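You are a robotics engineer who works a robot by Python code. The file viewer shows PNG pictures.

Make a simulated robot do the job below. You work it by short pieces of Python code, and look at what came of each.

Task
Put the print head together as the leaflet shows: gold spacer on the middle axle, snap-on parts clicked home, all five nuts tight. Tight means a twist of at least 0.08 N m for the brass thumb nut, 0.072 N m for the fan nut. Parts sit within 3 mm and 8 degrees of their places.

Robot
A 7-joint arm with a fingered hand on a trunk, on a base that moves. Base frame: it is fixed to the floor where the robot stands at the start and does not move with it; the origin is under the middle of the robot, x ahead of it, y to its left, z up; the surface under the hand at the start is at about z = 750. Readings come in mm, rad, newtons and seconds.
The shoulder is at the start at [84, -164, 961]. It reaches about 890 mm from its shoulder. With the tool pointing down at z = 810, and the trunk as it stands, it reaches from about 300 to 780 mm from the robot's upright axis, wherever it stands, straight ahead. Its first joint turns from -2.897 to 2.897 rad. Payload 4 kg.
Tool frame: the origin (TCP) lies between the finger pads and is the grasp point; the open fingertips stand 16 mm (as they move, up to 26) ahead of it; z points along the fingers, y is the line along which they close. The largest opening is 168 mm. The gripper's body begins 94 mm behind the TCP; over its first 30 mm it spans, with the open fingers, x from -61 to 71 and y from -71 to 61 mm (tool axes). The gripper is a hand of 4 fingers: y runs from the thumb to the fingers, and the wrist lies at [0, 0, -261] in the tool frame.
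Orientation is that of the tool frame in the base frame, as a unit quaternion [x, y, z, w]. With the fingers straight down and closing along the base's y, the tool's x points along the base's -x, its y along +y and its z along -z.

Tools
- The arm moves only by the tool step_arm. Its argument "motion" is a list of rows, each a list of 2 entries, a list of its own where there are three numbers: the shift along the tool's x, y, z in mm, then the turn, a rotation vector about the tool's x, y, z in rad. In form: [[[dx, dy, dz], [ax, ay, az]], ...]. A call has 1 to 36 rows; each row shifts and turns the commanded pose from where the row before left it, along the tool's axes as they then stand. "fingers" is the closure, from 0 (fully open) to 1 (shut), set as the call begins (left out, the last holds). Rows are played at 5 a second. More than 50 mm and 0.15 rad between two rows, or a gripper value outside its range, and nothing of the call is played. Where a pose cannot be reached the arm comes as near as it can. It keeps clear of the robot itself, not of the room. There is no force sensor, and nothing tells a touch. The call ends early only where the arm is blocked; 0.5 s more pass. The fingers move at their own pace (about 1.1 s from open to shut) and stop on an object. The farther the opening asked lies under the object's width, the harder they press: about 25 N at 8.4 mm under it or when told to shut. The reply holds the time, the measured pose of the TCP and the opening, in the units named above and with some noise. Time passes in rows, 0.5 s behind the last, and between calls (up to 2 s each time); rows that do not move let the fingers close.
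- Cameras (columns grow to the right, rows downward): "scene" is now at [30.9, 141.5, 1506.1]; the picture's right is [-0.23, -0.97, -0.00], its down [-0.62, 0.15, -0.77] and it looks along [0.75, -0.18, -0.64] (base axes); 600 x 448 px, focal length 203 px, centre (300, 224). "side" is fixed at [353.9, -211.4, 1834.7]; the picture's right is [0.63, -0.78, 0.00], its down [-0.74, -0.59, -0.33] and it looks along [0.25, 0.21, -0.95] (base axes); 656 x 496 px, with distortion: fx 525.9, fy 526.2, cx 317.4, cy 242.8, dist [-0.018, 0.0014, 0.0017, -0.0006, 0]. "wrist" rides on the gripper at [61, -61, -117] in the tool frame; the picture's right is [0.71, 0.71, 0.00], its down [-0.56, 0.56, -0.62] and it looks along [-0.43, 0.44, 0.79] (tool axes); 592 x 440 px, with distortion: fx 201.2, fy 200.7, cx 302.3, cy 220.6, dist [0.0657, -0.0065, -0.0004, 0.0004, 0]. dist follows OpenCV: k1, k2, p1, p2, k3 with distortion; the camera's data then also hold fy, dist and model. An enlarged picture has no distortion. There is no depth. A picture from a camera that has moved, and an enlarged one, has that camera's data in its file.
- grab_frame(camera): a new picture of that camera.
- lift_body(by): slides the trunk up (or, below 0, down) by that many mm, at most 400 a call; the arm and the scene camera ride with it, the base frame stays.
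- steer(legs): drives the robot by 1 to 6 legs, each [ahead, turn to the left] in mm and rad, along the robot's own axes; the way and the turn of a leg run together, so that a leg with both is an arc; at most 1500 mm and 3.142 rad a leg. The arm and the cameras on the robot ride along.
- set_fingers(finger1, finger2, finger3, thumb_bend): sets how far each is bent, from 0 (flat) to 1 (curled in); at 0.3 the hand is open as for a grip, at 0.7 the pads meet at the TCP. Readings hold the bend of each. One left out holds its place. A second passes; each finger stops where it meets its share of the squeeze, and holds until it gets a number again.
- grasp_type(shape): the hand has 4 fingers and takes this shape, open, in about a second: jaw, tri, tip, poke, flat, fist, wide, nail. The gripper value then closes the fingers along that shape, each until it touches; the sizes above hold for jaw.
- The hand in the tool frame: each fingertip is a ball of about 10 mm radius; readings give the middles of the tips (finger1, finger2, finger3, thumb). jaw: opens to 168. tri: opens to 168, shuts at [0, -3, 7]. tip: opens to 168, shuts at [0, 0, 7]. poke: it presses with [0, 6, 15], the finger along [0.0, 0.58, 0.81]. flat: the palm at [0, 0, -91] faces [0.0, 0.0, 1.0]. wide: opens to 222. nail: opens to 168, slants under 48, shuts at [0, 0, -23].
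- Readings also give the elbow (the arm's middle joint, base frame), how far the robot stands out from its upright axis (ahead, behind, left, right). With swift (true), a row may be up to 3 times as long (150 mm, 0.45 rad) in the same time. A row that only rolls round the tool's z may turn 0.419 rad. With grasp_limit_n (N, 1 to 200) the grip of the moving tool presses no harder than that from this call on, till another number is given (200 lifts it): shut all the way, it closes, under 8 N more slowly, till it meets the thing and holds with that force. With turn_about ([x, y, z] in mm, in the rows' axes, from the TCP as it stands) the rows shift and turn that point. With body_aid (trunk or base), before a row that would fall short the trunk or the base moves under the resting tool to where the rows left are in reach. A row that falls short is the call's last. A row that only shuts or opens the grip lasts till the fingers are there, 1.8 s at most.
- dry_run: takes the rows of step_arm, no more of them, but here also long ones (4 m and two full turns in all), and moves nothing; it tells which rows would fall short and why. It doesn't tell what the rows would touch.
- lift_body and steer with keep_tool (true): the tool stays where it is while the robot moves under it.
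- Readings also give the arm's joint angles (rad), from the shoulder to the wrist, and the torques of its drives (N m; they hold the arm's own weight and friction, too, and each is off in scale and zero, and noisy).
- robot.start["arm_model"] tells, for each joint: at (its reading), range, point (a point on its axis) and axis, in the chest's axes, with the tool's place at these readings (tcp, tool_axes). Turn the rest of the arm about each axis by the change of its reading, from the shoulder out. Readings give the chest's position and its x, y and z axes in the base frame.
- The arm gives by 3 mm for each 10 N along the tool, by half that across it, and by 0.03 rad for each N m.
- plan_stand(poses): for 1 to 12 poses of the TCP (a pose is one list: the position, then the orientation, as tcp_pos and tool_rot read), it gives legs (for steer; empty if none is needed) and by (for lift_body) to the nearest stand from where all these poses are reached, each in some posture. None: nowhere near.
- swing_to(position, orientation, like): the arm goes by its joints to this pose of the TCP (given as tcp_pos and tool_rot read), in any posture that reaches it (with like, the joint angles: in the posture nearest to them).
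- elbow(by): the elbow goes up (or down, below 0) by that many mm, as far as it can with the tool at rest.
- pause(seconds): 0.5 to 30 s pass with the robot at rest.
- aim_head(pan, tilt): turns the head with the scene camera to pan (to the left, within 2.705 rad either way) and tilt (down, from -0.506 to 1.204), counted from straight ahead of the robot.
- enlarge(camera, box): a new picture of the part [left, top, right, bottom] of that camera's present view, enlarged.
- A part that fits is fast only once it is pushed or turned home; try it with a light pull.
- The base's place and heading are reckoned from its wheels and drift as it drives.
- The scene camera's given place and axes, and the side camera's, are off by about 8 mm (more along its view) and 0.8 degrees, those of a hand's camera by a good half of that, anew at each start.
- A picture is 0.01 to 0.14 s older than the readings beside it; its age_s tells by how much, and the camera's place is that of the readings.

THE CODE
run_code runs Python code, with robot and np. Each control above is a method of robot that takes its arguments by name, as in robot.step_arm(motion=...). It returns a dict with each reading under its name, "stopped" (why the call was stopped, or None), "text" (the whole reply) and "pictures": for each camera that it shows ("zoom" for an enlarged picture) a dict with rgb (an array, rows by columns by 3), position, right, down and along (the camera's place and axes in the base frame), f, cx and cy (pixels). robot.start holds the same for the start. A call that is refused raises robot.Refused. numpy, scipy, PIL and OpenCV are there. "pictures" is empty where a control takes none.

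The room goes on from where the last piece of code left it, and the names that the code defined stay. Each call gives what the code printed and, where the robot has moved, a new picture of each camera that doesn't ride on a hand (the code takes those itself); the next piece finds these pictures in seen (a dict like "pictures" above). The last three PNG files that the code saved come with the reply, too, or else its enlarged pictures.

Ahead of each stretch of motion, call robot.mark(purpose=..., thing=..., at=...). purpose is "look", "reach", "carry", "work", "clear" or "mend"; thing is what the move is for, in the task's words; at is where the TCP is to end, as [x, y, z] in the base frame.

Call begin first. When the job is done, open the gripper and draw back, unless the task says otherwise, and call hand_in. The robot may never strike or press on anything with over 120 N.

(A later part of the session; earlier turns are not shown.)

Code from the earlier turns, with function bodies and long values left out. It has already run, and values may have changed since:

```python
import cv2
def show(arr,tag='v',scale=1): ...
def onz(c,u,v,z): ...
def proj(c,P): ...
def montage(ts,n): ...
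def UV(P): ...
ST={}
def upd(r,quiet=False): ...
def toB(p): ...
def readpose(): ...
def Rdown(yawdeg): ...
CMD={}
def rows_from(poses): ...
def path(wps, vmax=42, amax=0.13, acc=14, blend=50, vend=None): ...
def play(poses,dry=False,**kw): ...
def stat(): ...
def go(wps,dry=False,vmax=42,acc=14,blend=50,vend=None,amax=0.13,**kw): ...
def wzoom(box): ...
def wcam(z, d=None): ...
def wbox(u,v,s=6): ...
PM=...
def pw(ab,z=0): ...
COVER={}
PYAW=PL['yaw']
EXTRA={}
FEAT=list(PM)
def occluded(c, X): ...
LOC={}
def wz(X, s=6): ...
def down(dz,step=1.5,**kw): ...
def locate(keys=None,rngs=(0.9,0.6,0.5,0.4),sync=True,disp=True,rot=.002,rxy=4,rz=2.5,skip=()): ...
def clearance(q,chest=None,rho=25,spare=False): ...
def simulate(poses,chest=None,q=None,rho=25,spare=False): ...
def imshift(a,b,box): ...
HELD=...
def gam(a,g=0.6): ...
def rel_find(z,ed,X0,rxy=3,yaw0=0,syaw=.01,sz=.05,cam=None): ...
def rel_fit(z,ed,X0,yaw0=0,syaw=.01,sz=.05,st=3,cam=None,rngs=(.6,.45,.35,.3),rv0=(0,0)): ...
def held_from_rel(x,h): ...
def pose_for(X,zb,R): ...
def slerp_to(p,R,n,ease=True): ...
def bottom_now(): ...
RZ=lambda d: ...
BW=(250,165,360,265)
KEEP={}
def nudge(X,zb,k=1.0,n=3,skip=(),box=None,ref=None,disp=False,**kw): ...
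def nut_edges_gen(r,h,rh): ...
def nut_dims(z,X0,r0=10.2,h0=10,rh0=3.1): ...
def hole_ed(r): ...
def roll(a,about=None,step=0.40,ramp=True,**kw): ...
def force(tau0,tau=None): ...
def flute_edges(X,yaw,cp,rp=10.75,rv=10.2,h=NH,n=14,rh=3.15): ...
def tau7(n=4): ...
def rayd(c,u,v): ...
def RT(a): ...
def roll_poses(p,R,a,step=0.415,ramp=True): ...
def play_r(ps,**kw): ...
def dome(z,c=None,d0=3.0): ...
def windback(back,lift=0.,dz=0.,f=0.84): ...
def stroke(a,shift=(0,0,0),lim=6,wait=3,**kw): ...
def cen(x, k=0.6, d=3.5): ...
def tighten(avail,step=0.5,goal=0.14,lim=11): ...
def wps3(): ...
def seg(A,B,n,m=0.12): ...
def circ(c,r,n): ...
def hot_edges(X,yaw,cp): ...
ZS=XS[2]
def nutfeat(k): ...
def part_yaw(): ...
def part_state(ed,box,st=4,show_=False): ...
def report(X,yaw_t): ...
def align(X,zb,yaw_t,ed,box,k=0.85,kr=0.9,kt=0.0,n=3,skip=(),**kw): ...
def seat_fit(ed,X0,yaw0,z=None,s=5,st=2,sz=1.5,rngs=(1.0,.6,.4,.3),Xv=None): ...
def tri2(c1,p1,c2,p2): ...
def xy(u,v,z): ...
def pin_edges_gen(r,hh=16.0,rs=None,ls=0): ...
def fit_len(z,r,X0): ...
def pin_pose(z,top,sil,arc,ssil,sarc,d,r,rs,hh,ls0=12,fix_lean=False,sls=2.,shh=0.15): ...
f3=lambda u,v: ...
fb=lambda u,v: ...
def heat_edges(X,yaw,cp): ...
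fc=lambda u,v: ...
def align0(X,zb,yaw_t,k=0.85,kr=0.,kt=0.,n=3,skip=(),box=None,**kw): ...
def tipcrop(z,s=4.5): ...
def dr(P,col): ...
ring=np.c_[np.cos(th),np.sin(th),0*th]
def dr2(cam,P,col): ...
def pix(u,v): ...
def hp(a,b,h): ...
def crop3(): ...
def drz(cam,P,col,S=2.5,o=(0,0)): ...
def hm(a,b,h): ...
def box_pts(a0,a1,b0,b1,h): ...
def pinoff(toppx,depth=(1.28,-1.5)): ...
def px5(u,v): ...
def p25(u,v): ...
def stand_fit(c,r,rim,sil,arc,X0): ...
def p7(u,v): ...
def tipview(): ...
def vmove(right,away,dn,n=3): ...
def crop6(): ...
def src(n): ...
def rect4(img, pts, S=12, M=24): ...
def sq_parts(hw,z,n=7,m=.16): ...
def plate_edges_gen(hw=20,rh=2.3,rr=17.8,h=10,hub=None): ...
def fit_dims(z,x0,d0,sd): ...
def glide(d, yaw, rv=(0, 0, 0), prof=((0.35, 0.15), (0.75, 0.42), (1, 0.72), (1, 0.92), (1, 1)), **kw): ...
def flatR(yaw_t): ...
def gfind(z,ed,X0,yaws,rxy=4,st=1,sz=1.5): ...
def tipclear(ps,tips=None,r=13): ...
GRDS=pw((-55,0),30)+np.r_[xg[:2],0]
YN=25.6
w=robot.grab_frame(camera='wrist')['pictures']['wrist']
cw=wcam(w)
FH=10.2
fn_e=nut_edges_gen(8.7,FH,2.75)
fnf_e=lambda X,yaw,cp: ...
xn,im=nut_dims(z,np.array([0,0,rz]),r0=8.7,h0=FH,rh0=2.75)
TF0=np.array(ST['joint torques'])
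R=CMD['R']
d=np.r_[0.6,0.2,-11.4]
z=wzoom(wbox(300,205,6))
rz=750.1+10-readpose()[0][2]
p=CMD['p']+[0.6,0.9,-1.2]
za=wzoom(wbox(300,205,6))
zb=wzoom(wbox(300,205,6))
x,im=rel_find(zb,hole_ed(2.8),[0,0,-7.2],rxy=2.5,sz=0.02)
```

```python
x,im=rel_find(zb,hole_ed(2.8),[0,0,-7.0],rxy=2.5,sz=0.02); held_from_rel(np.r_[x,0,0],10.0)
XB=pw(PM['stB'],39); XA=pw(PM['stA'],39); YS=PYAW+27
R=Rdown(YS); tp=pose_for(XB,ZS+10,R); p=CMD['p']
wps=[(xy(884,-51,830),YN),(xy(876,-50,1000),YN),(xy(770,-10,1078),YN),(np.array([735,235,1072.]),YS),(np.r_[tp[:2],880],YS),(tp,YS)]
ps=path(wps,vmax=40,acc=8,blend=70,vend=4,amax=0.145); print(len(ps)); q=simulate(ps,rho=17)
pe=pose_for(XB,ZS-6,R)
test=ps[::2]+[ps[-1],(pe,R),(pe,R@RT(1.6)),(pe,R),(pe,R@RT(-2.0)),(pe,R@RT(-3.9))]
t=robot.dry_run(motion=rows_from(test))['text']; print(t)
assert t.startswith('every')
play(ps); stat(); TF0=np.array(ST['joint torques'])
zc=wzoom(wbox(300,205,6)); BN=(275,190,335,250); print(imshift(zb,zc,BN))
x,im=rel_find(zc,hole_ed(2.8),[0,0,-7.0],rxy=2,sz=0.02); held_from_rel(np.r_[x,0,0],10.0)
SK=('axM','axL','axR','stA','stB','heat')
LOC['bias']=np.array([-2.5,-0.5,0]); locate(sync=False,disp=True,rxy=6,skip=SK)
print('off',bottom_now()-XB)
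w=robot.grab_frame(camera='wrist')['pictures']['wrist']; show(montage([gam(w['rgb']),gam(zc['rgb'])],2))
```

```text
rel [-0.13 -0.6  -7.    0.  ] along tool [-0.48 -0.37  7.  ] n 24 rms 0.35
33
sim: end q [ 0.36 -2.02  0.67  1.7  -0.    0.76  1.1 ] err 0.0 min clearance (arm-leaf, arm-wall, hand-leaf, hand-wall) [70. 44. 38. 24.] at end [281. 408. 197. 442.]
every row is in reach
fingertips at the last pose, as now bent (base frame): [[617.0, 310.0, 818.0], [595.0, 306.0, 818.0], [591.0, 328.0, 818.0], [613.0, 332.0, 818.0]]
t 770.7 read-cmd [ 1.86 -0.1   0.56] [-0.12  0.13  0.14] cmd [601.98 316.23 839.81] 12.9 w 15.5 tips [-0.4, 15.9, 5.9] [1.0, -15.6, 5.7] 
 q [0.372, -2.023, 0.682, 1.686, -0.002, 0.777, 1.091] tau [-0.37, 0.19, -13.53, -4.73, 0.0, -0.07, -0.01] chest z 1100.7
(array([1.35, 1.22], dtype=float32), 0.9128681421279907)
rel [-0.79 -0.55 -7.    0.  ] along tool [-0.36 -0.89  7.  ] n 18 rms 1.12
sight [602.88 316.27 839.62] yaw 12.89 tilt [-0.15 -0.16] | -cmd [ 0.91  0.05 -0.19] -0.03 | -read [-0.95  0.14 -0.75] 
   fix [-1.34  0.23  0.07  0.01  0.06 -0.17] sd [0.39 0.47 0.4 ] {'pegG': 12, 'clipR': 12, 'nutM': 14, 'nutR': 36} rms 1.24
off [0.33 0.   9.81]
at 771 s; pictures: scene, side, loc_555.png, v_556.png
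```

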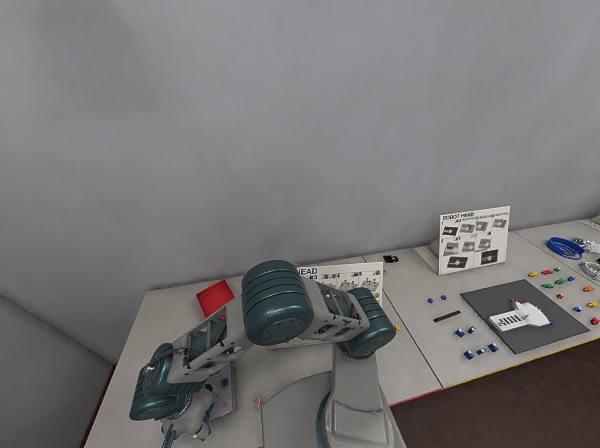

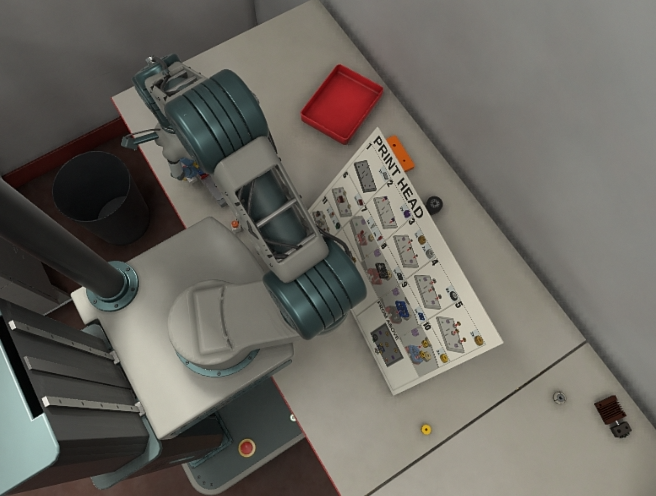

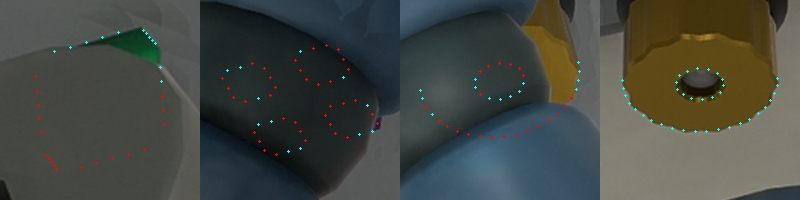

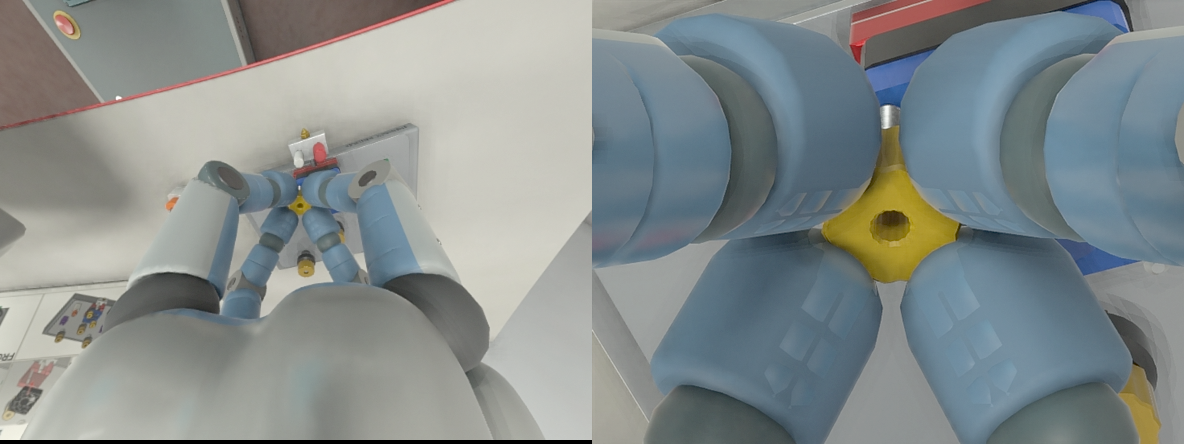

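```python
HELD['top']=np.array([-0.49,-0.12,7.0]); COVER['stB']=30; COVER['stA']=30
KS=['nutR','heat']
locate(keys=KS,sync=False,disp=True,rxy=4,rz=2); print('off',bottom_now()-XB)
def studview(X):
    zz=wz(X,6); im=cv2.resize(gam(zz['rgb'])[122:362,196:396],None,fx=4.5,fy=4.5,interpolation=cv2.INTER_CUBIC).copy()
    def dd(P,col):
        for u,v in proj(zz,P): cv2.circle(im,(int((u-196+.5)*4.5),int((v-122+.5)*4.5)),2,col,-1)
    dd(np.r_[X[:2],803.8]+ring*2,(255,0,0)); dd(np.r_[X[:2],804.5]+ring[10:20]*2,(255,0,255)); dd(np.r_[X[:2],812.8]+ring*1,(255,0,0))
    dd(GRDS+np.array([[-20.5,b,0] for b in np.arange(-20,21,1.5)])@RZ(PYAW).T,(0,255,0))
    dd(LOC['p']+LOC['R']@HELD['top']+ring*2.8,(0,255,255)); dd(bottom_now()+ring*8.7,(0,255,255))
    return im
show(studview(XB),'s')
```

```text
sight [602.67 316.25 839.69] yaw 12.93 tilt [-0.13 -0.14] | -cmd [ 0.69  0.02 -0.12] 0.01 | -read [-1.16  0.12 -0.68] 
   fix [-1.61  0.12  0.14  0.03  0.04 -0.13] sd [0.33 0.38 0.51] {'nutR': 36, 'heat': 35} rms 1.05
off [0.9  0.03 9.88]
at 771 s; pictures: loc_557.png, s_558.png
```

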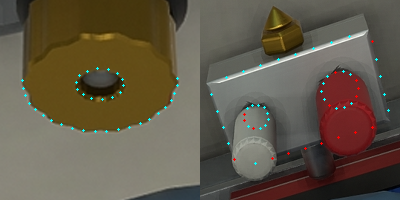

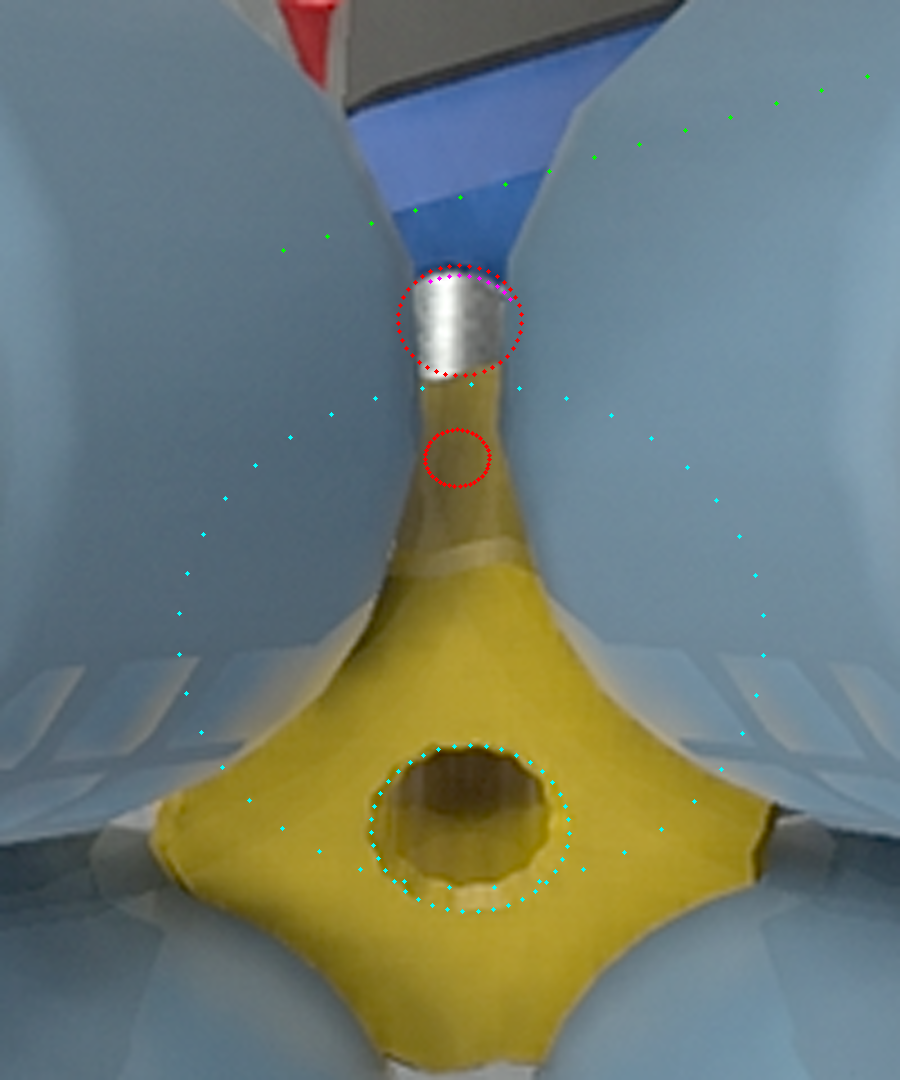

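```python
SK=tuple(k for k in FEAT+list(EXTRA) if k not in ('nutR','heat')); BW=BN
z=nudge(XB,ZS+1.0,k=0.85,skip=SK,ref=zc,n=4); e=bottom_now()-XB; print(force(TF0).round(2))
if np.hypot(*e[:2])<1.0:
    z=nudge(XB,ZS-2.5,k=0.7,skip=SK,ref=zc); F=force(TF0); print(F.round(2))
show(studview(XB),'s')
```

```text
off [-0.35  0.6   5.59] wanted z 1.0 rms 1.09 tau [-0.15, -0.21, -13.74, -4.48, -0.01, 0.04, 0.03]
 shift in hand (array([-0.07, -0.12], dtype=float32), 0.99391108751297)
[ 0.39  0.48 -0.51  0.04]
off [-0.19 -0.04 -2.61] wanted z -2.5 rms 1.03 tau [0.47, 0.08, -13.1, -3.53, 0.15, 0.38, 0.01]
 shift in hand (array([ 2.1 , -1.13], dtype=float32), 0.9741740822792053)
[0.07 2.02 0.39 0.02]
at 773 s; pictures: scene, side, loc_559.png, loc_560.png, s_561.png
```

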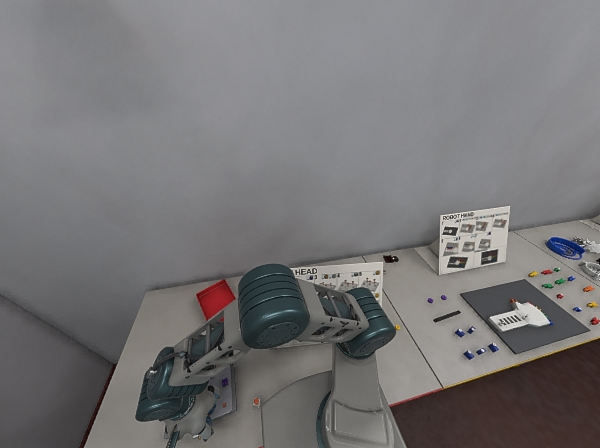

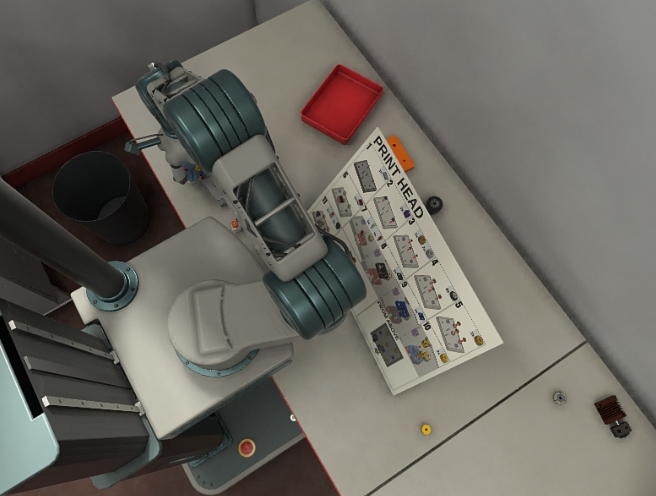

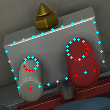

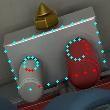

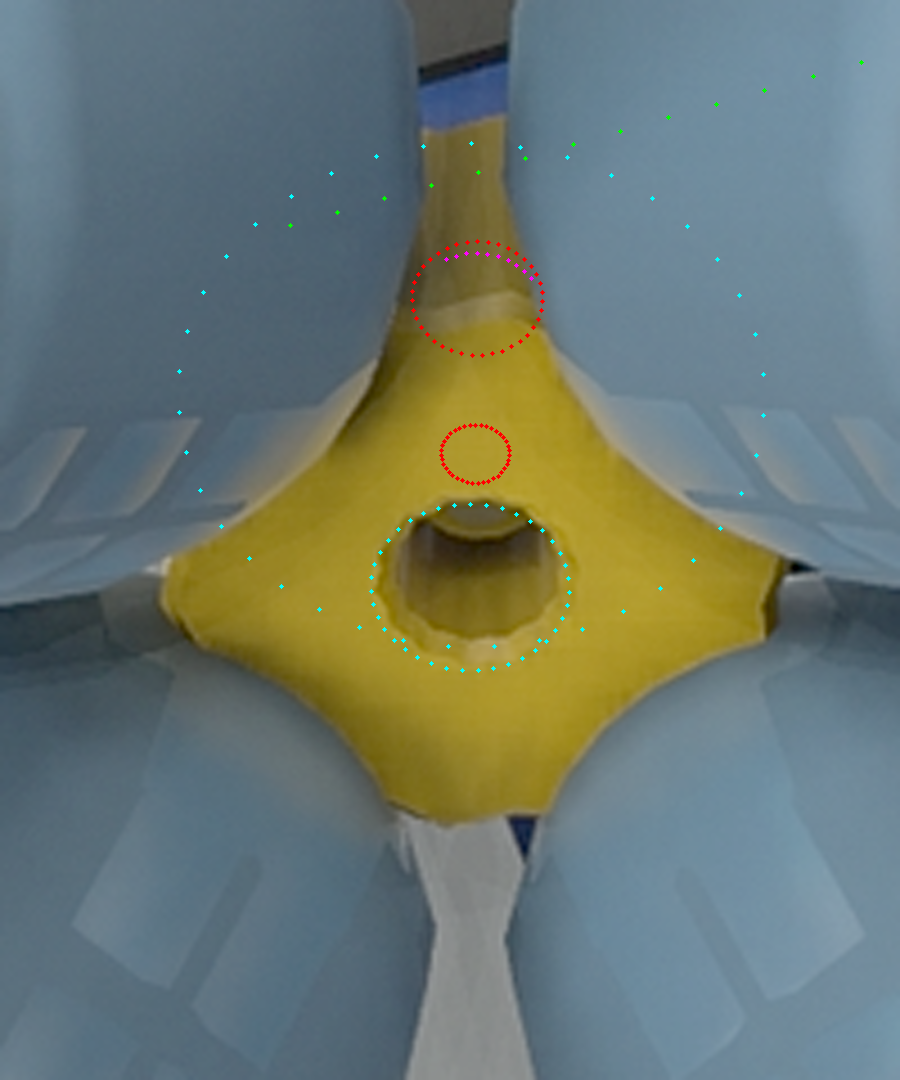

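```python
print(readpose()[0])
_occ=occluded
def occluded(c,X): return False if NOOCC[0] else _occ(c,X)
NOOCC=[True]
locate(keys=KS,sync=False,disp=True,rxy=3,rz=4); print('off',bottom_now()-XB); show(studview(XB),'s')
```

```text
[603.74 316.05 823.77]
sight [601.23 316.2  827.87] yaw 12.83 tilt [-0.08 -0.19] | -cmd [-0.44 -0.22  0.57] -0.09 | -read [-2.51  0.15  4.1 ] 
   fix [-2.6   0.86  6.22 -0.02 -0.05 -0.26] sd [0.31 0.36 0.47] {'nutR': 10, 'heat': 41} rms 1.16
off [-0.53 -0.03 -1.93]
at 773 s; pictures: loc_562.png, s_563.png
```

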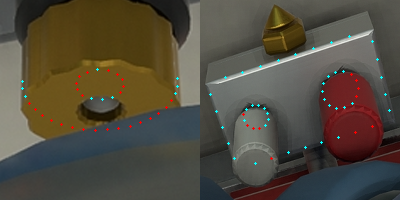

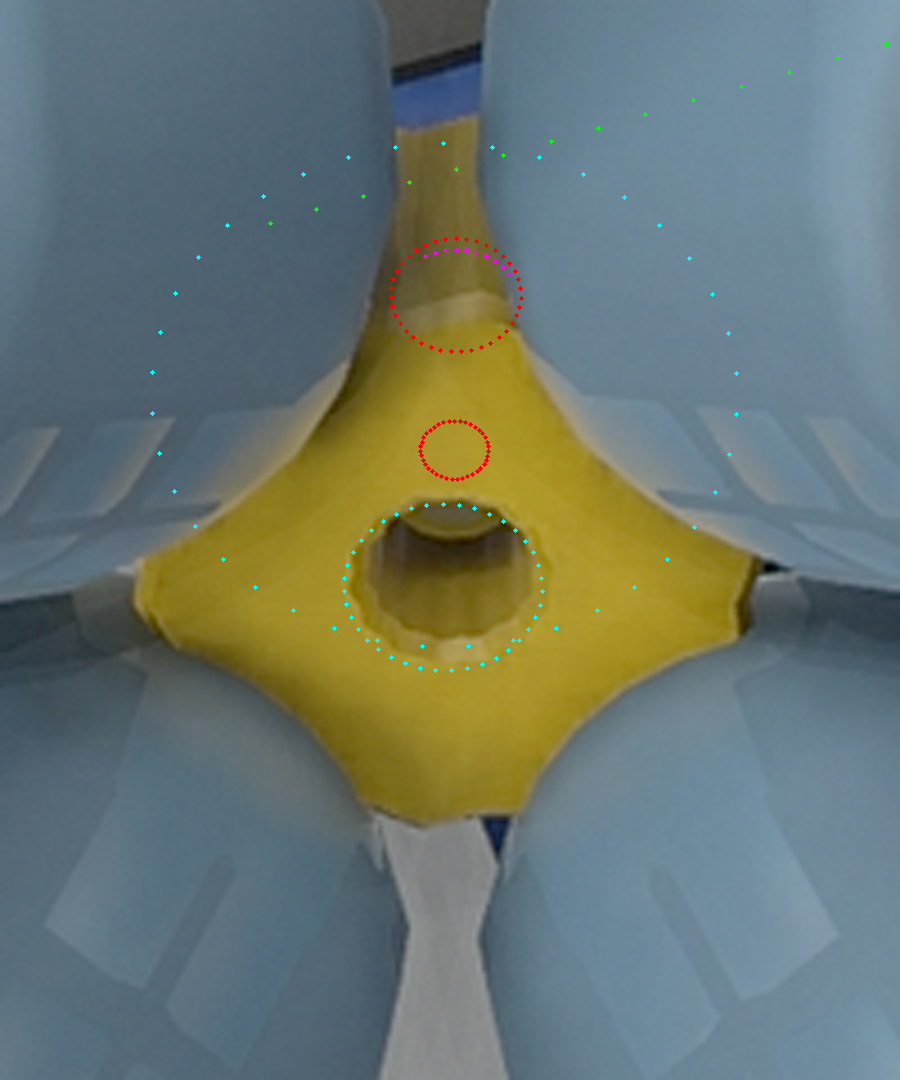

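```python
LOC['bias']=np.array([-1.6,0.1,0.1])
locate(keys=KS,sync=False,disp=True,rxy=2,rz=1.5); print('off',bottom_now()-XB); show(studview(XB),'s'); print(ST['joint torques'],TF0)
```

```text
sight [602.55 315.22 822.82] yaw 12.79 tilt [-0.17 -0.15] | -cmd [ 0.89 -1.19 -4.49] -0.13 | -read [-1.19 -0.82 -0.95] 
   fix [-1.04 -0.14  1.31  0.02  0.05 -0.3 ] sd [0.3  0.34 0.48] {'nutR': 13, 'heat': 41} rms 1.31
off [ 0.77 -1.   -6.99]
[0.47, 0.08, -13.1, -3.53, 0.15, 0.38, 0.01] [ -0.37   0.19 -13.53  -4.73   0.    -0.07  -0.01]
at 773 s; pictures: loc_564.png, s_565.png
```

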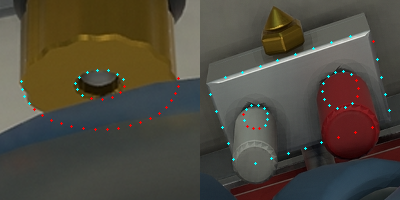

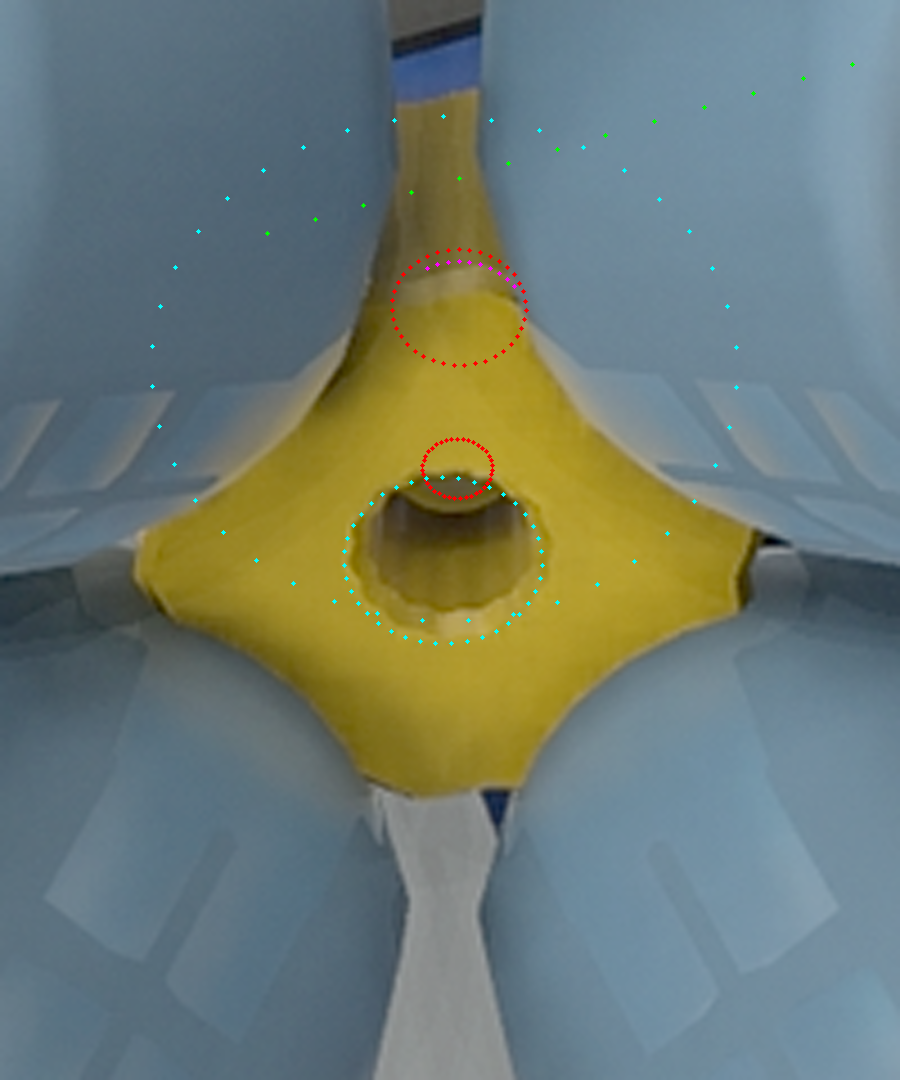

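```python
robot.mark(purpose='work',thing='first fan nut',at=list(toB(pw(PM['stB'],54))))
CMD['p']=np.r_[602.55,315.22,823.0]; p,R=CMD['p'].copy(),CMD['R'].copy(); q=np.r_[XB[:2],835.5]
play([(p+[-.3,.5,0.5],R),(np.r_[q[:2],825],R),(np.r_[q[:2],830],R),(q,R)],fingers=0.87,grasp_limit_n=25); stat(); TF0=np.array(ST['joint torques']); print(ST['fingertips'])
LOC['bias']=np.array([-1.6,0.1,0.1]); locate(keys=KS,sync=False,disp=True,rxy=2,rz=1.5)
zn=wz(pw(PM['stB'],40),6); im=cv2.resize(gam(zn['rgb'])[102:342,176:416],None,fx=4.5,fy=4.5,interpolation=cv2.INTER_CUBIC).copy()
def dd(zz,P,col,o=(176,102),s=4.5):
    for u,v in proj(zz,P): cv2.circle(im,(int((u-o[0]+.5)*s),int((v-o[1]+.5)*s)),2,col,-1)
dd(zn,pw(PM['stB'],42)+ring*2.8,(0,255,255)); dd(zn,pw(PM['stB'],39)+ring*1.1,(255,0,0)); dd(zn,pw(PM['stB'],32)+ring*8.7,(0,255,255)); dd(zn,GRDS+np.array([[-20.5,b,0] for b in np.arange(-20,21,1.5)])@RZ(PYAW).T,(0,255,0))
show(im,'n')
```

```text
t 774.8 read-cmd [-0.18 -0.84 -1.93] [0.04 0.15 0.14] cmd [601.72 315.67 835.5 ] 12.9 w 23.3 tips [0.3, 19.8, 5.6] [0.0, -20.0, 5.9] 
 q [0.37, -2.026, 0.688, 1.7, -0.002, 0.756, 1.096] tau [-0.75, 0.33, -13.3, -4.79, -0.04, 0.09, 0.02] chest z 1100.7
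[[20.7, 0.1, 5.8], [0.3, 19.8, 5.6], [-19.1, -0.5, 6.2], [0.0, -20.0, 5.9]]
sight [600.81 314.8  834.28] yaw 12.88 tilt [-0.21 -0.1 ] | -cmd [-0.92 -0.87 -1.22] -0.04 | -read [-0.73 -0.03  0.71] 
   fix [-0.38  0.73  1.48  0.01  0.01 -0.12] sd [0.26 0.34 0.41] {'nutR': 36, 'heat': 44} rms 1.15
at 775 s; pictures: scene, side, loc_566.png, n_567.png
```

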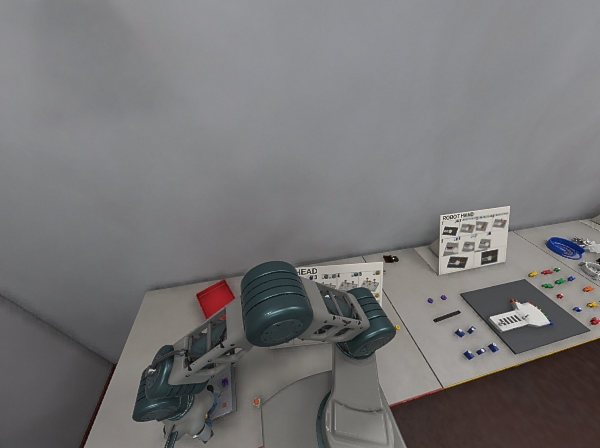

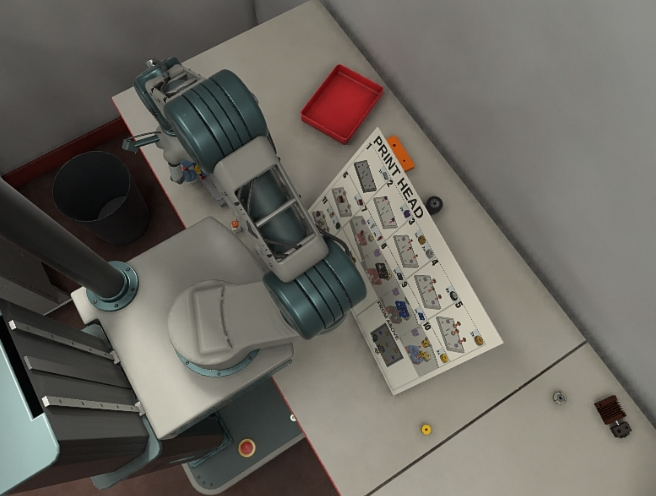

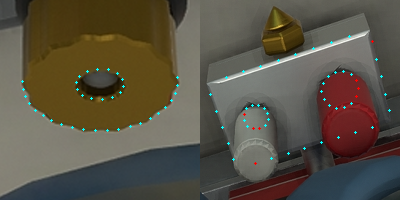

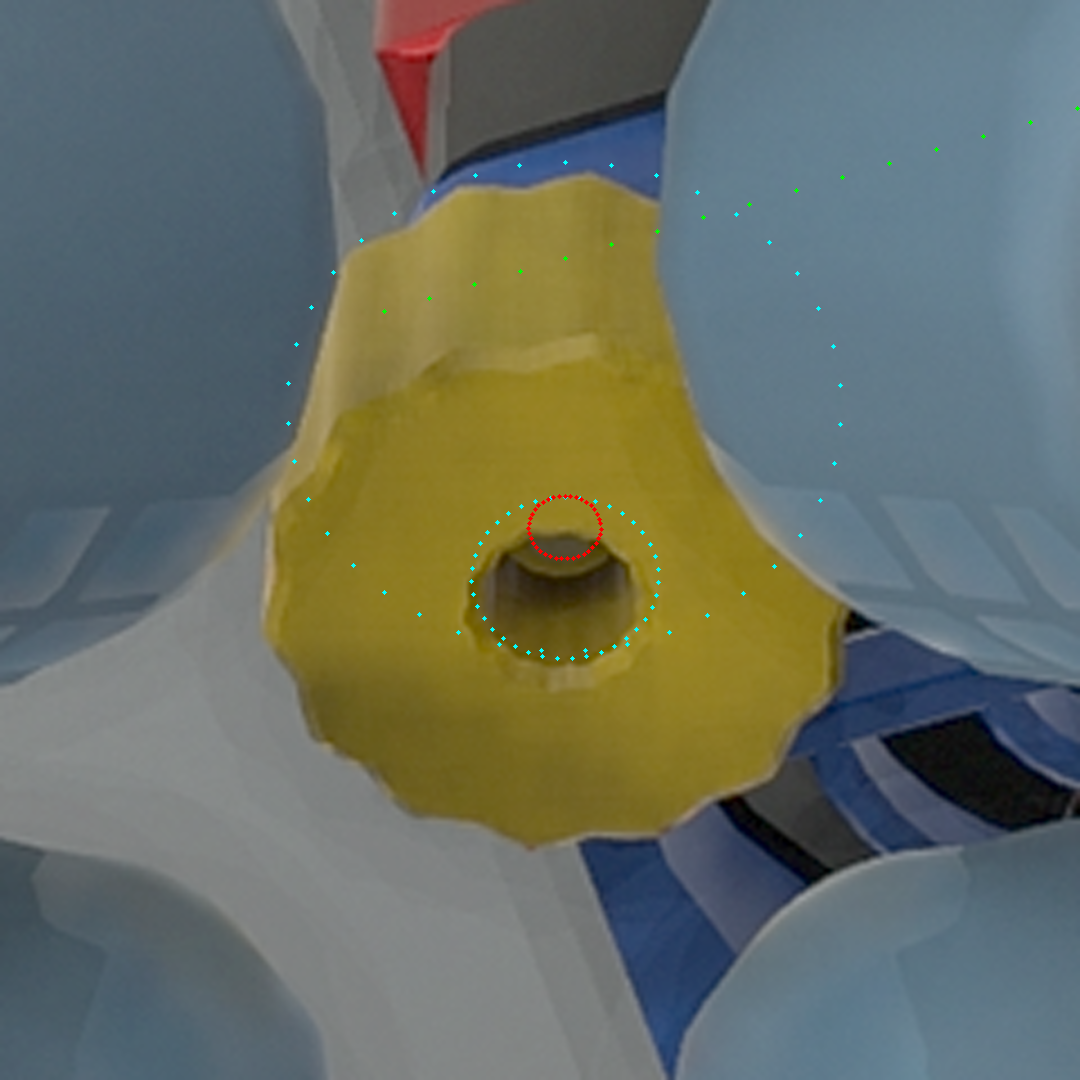

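```python
import inspect
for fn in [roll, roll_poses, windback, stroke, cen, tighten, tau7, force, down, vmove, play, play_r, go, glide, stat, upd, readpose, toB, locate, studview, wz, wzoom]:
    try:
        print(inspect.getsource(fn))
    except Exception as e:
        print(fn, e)
```

```text
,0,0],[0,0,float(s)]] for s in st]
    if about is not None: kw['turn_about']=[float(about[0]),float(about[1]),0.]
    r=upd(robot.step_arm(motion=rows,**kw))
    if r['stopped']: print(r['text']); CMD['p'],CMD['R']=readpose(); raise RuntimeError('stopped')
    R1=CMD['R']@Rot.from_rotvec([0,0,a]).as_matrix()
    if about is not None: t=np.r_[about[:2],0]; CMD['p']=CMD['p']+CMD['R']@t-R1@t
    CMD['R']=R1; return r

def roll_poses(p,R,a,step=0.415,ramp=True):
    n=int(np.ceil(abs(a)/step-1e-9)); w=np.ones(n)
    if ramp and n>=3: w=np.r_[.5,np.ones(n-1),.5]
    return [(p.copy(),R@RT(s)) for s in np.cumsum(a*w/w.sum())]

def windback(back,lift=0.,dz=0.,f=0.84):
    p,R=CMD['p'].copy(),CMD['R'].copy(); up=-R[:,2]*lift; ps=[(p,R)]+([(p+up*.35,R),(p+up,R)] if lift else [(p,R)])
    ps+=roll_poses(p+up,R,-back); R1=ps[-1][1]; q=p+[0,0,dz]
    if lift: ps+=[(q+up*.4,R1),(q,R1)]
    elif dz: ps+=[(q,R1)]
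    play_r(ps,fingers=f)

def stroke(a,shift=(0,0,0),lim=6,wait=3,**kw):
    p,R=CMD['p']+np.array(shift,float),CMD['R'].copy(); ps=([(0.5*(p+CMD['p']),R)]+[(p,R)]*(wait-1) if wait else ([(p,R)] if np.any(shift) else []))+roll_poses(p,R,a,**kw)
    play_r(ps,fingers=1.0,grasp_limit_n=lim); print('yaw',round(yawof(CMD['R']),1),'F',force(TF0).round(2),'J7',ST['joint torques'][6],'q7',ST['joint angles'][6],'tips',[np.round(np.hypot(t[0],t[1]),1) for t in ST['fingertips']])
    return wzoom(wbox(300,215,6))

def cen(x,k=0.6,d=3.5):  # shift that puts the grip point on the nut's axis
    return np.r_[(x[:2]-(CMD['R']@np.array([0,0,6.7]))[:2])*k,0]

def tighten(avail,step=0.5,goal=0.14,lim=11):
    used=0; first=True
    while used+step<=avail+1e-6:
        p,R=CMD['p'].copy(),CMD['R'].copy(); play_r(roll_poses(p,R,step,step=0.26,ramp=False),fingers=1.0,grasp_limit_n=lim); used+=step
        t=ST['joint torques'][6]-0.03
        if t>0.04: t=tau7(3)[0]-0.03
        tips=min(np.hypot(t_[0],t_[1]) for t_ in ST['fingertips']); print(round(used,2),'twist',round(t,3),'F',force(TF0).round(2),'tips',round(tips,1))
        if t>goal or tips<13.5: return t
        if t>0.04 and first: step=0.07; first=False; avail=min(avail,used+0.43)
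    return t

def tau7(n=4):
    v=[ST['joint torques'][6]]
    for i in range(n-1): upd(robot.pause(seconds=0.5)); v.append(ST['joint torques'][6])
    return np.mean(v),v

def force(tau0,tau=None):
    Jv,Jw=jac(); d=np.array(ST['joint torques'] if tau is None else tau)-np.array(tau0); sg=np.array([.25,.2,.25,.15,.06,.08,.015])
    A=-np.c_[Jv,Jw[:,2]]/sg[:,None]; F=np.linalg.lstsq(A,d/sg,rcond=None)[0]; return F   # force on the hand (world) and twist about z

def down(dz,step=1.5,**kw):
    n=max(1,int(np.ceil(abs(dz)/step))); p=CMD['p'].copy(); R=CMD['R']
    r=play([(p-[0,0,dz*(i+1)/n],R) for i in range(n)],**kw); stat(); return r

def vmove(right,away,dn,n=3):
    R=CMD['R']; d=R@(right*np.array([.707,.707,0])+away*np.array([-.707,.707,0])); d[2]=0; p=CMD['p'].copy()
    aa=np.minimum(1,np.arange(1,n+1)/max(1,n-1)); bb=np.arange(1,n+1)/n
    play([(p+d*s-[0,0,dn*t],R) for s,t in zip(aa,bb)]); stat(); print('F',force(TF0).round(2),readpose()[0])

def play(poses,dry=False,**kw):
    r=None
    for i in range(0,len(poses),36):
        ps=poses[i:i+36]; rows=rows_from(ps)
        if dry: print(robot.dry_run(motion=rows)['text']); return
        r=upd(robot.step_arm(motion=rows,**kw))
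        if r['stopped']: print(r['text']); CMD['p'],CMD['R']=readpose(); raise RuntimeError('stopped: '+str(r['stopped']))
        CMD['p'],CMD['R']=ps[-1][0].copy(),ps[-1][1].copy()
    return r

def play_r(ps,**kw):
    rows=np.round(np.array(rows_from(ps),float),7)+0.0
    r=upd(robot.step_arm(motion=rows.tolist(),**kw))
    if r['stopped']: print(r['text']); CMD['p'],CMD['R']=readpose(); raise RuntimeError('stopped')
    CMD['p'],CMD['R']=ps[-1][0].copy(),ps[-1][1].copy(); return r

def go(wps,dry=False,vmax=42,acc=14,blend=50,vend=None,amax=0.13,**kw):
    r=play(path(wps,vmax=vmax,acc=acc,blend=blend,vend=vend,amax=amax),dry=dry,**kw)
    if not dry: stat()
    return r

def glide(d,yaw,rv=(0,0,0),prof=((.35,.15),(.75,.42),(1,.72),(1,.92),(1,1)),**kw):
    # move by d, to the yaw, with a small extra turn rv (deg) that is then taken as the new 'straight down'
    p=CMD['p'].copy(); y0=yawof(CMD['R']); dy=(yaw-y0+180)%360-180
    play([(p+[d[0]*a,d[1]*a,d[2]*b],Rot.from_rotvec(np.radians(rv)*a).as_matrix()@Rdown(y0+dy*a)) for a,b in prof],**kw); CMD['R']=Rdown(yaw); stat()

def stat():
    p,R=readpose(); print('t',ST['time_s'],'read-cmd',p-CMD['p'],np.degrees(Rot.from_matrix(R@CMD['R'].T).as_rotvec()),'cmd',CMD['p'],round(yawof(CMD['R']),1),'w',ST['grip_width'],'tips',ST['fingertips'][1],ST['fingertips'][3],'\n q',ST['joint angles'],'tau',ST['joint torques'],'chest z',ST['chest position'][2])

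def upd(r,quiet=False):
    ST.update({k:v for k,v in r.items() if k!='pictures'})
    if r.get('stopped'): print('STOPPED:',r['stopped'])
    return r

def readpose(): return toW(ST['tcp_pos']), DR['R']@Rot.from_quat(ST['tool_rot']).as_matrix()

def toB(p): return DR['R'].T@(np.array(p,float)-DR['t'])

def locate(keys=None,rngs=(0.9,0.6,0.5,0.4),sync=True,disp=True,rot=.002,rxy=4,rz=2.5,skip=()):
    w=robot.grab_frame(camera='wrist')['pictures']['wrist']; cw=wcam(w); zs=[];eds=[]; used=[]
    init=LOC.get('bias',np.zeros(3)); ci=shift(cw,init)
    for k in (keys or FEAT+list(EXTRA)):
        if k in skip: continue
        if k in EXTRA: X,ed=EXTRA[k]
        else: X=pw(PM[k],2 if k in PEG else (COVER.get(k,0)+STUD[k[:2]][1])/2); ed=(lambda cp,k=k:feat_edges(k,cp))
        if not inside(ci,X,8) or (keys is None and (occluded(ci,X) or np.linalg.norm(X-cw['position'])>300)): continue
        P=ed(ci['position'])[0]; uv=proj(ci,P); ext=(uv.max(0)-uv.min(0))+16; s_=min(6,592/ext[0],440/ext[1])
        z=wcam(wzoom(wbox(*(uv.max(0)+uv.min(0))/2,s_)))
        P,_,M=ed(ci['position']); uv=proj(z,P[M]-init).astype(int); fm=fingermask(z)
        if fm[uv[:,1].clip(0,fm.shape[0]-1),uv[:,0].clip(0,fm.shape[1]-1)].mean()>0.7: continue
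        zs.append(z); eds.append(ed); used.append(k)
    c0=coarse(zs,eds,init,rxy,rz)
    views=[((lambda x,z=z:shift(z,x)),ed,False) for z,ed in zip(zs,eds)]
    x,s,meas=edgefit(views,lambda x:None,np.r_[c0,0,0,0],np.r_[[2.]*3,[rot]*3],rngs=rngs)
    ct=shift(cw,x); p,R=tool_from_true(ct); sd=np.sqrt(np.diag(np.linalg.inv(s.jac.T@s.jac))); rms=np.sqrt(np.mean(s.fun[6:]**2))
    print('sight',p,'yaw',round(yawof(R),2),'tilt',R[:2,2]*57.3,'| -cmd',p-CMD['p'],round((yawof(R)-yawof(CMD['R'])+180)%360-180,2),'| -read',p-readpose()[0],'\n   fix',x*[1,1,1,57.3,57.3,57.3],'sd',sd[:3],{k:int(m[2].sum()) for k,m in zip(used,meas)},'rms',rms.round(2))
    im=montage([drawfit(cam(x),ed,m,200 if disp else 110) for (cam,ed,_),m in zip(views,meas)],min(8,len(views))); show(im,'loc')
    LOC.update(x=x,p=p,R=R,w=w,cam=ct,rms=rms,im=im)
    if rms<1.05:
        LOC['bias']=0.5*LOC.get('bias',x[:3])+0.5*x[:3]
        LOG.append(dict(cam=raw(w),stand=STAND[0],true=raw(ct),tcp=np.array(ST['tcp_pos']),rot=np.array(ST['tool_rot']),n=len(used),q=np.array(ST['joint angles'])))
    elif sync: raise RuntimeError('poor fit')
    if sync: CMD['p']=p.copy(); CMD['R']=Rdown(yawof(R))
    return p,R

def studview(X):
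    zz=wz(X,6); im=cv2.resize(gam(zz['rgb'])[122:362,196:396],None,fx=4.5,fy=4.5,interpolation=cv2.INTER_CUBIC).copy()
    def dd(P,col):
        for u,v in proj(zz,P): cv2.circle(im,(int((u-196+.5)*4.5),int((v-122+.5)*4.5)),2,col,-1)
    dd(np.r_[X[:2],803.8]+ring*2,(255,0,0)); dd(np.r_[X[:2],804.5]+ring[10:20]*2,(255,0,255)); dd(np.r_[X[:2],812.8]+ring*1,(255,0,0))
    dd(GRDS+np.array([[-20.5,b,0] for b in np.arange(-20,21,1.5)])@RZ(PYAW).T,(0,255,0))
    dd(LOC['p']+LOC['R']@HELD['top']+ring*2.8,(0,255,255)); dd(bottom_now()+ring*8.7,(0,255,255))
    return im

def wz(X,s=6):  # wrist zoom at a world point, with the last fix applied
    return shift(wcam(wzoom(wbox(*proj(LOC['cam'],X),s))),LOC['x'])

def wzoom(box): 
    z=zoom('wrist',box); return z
at 775 s; pictures: none, as the robot has not moved
```

```python
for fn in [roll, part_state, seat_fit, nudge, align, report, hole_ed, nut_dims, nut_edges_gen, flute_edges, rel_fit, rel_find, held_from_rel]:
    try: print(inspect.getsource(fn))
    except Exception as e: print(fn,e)
w=robot.grab_frame(camera='wrist')['pictures']['wrist']
z=wzoom(wbox(300,215,4))
show(montage([gam(w['rgb']),gam(z['rgb'])],2) if False else np.hstack([gam(w['rgb']),gam(z['rgb'])]),'now')
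stat()
```

```text
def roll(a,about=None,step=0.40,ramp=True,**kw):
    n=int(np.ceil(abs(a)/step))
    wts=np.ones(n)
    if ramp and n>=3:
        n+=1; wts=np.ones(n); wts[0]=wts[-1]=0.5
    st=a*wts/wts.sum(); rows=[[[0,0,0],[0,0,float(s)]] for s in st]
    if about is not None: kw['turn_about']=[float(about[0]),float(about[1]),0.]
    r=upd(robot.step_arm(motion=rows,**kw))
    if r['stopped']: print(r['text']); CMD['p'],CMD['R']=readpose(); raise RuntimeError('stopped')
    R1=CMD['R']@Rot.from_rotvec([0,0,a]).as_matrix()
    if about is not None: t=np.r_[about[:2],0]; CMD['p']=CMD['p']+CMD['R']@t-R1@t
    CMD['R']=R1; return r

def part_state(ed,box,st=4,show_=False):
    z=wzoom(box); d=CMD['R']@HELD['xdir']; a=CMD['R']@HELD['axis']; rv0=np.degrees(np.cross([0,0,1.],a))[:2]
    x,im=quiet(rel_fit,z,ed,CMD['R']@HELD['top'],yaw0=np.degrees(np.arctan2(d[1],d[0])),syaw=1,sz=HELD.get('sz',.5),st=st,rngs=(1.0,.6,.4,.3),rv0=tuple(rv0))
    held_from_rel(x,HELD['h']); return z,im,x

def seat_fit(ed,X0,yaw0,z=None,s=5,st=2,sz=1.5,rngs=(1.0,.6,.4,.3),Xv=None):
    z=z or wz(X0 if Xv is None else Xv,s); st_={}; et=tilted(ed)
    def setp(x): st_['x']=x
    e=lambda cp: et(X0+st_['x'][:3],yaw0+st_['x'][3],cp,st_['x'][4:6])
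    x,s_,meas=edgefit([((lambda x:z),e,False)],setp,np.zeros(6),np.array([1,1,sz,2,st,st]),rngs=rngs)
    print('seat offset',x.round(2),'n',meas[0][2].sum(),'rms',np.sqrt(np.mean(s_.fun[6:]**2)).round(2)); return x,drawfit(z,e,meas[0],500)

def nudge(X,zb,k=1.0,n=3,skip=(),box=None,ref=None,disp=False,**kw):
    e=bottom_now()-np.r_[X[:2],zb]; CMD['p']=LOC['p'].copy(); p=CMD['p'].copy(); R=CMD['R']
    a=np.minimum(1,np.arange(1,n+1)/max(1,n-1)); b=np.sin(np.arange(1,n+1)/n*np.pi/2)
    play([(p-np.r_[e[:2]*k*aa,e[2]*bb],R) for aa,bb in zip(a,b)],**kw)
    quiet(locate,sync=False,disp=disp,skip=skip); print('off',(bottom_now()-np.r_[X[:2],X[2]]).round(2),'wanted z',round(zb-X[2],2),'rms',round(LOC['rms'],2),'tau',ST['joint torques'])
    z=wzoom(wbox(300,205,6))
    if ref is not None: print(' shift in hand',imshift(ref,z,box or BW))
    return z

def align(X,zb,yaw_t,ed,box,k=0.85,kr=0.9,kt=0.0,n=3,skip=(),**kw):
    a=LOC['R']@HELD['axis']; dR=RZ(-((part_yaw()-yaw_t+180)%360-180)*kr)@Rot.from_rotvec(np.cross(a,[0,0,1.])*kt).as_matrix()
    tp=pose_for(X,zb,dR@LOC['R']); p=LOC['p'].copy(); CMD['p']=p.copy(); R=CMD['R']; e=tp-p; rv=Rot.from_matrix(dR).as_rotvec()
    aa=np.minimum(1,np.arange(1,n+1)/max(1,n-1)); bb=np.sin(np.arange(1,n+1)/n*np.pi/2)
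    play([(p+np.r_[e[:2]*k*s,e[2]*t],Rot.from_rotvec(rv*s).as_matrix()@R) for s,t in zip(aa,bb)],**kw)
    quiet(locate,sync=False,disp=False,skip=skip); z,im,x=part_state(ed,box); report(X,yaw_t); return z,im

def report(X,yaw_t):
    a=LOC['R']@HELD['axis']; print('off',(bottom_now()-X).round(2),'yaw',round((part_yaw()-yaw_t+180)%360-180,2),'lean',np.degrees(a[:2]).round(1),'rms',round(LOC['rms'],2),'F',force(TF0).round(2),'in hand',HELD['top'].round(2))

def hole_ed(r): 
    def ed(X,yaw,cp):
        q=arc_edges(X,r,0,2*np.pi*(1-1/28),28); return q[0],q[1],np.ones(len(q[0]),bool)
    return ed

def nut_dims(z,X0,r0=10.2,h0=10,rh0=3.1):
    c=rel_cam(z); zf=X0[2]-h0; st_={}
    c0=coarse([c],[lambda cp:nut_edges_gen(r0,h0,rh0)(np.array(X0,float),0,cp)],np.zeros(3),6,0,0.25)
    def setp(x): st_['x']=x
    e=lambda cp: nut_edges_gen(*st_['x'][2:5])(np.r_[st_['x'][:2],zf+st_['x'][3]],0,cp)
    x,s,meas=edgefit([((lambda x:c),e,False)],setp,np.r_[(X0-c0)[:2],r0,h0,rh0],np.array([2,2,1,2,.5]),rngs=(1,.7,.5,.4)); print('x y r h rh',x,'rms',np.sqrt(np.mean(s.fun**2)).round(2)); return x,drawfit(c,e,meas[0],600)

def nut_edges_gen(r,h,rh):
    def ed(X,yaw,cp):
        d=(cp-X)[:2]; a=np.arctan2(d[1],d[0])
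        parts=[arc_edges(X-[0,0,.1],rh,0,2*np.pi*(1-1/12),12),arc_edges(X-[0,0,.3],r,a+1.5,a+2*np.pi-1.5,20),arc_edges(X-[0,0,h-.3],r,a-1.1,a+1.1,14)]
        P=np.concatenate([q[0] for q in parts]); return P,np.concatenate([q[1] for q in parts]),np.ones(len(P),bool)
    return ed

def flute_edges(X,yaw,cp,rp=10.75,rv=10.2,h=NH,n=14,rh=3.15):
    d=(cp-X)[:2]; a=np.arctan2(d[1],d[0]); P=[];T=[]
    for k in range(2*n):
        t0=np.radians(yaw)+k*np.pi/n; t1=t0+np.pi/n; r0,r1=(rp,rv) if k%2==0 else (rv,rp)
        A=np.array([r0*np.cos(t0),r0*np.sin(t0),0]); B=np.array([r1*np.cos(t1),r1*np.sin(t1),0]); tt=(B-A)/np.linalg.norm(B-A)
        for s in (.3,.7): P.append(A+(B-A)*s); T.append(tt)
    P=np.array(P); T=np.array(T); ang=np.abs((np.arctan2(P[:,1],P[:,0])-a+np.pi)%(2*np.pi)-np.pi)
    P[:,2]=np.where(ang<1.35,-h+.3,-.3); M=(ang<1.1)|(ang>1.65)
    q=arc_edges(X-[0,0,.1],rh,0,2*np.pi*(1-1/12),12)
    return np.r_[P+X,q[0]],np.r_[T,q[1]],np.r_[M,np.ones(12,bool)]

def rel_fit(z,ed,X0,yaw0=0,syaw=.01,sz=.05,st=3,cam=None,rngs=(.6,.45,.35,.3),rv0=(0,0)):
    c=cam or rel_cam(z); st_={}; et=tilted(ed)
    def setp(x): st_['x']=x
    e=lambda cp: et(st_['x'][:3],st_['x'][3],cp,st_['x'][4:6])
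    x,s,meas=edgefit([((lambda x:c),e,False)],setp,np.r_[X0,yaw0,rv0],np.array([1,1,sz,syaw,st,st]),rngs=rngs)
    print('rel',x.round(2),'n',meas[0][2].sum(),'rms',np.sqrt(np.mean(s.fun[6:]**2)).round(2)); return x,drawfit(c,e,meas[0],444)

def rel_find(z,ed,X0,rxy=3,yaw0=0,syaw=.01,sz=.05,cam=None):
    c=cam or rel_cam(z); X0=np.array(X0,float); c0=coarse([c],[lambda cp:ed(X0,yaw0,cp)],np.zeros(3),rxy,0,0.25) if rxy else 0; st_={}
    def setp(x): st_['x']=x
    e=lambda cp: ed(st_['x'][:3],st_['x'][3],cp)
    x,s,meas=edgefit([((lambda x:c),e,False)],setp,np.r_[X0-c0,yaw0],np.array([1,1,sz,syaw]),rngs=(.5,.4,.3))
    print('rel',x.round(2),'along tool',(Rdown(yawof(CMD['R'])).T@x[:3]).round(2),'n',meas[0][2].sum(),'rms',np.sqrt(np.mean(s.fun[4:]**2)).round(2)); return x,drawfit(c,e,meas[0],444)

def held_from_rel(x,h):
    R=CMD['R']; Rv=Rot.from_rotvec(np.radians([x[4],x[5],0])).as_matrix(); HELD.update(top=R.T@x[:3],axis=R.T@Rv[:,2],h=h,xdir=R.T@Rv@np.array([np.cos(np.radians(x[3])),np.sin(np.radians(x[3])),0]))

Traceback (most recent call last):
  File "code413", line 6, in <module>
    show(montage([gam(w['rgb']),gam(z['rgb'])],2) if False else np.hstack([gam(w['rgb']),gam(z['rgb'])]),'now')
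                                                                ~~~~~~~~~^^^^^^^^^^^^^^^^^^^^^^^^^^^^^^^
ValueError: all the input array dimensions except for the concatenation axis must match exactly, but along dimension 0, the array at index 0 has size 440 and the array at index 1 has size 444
at 775 s; pictures: 2362_zoom.png
```

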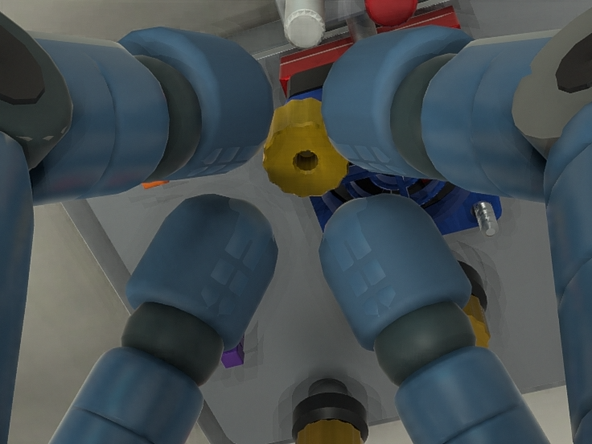

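```python
print(XB,XA,LOC['p'],readpose()[0])
robot.mark(purpose='work',thing='first fan nut',at=list(toB(np.r_[XB[:2],829.5])))
p=CMD['p'].copy(); R=CMD['R']; e=np.r_[XB[:2]-LOC['p'][:2],0]; print(e)
play_r([(p+e*.4,R),(p+e*.8-[0,0,.7],R),(p+e*.8-[0,0,1.8],R),(p+e*.8-[0,0,3.0],R)],fingers=1.0,grasp_limit_n=25); stat(); print(force(TF0).round(2),ST['fingertips'])
z=wzoom(wbox(300,205,6)); show(gam(z['rgb']),'now')
```

```text
[601.72 315.67 812.81] [640.55 338.93 812.81] [600.81 314.8  834.28] [601.54 314.83 833.57]
[0.92 0.87 0.  ]
t 776.7 read-cmd [ 0.28 -0.63  1.47] [-0.12  0.13  0.14] cmd [602.46 316.37 832.5 ] 12.9 w 0.0 tips [0.1, 10.3, 6.8] [-0.3, -8.4, 6.4] 
 q [0.367, -2.019, 0.693, 1.695, -0.002, 0.759, 1.093] tau [-0.34, 0.93, -10.13, -3.86, 0.33, -0.66, -0.01] chest z 1100.9
[-2.11 -2.16  9.46 -0.03] [[9.1, 0.0, 7.6], [0.1, 10.3, 6.8], [-7.9, 0.0, 8.1], [-0.3, -8.4, 6.4]]
at 777 s; pictures: scene, side, now_568.png
```

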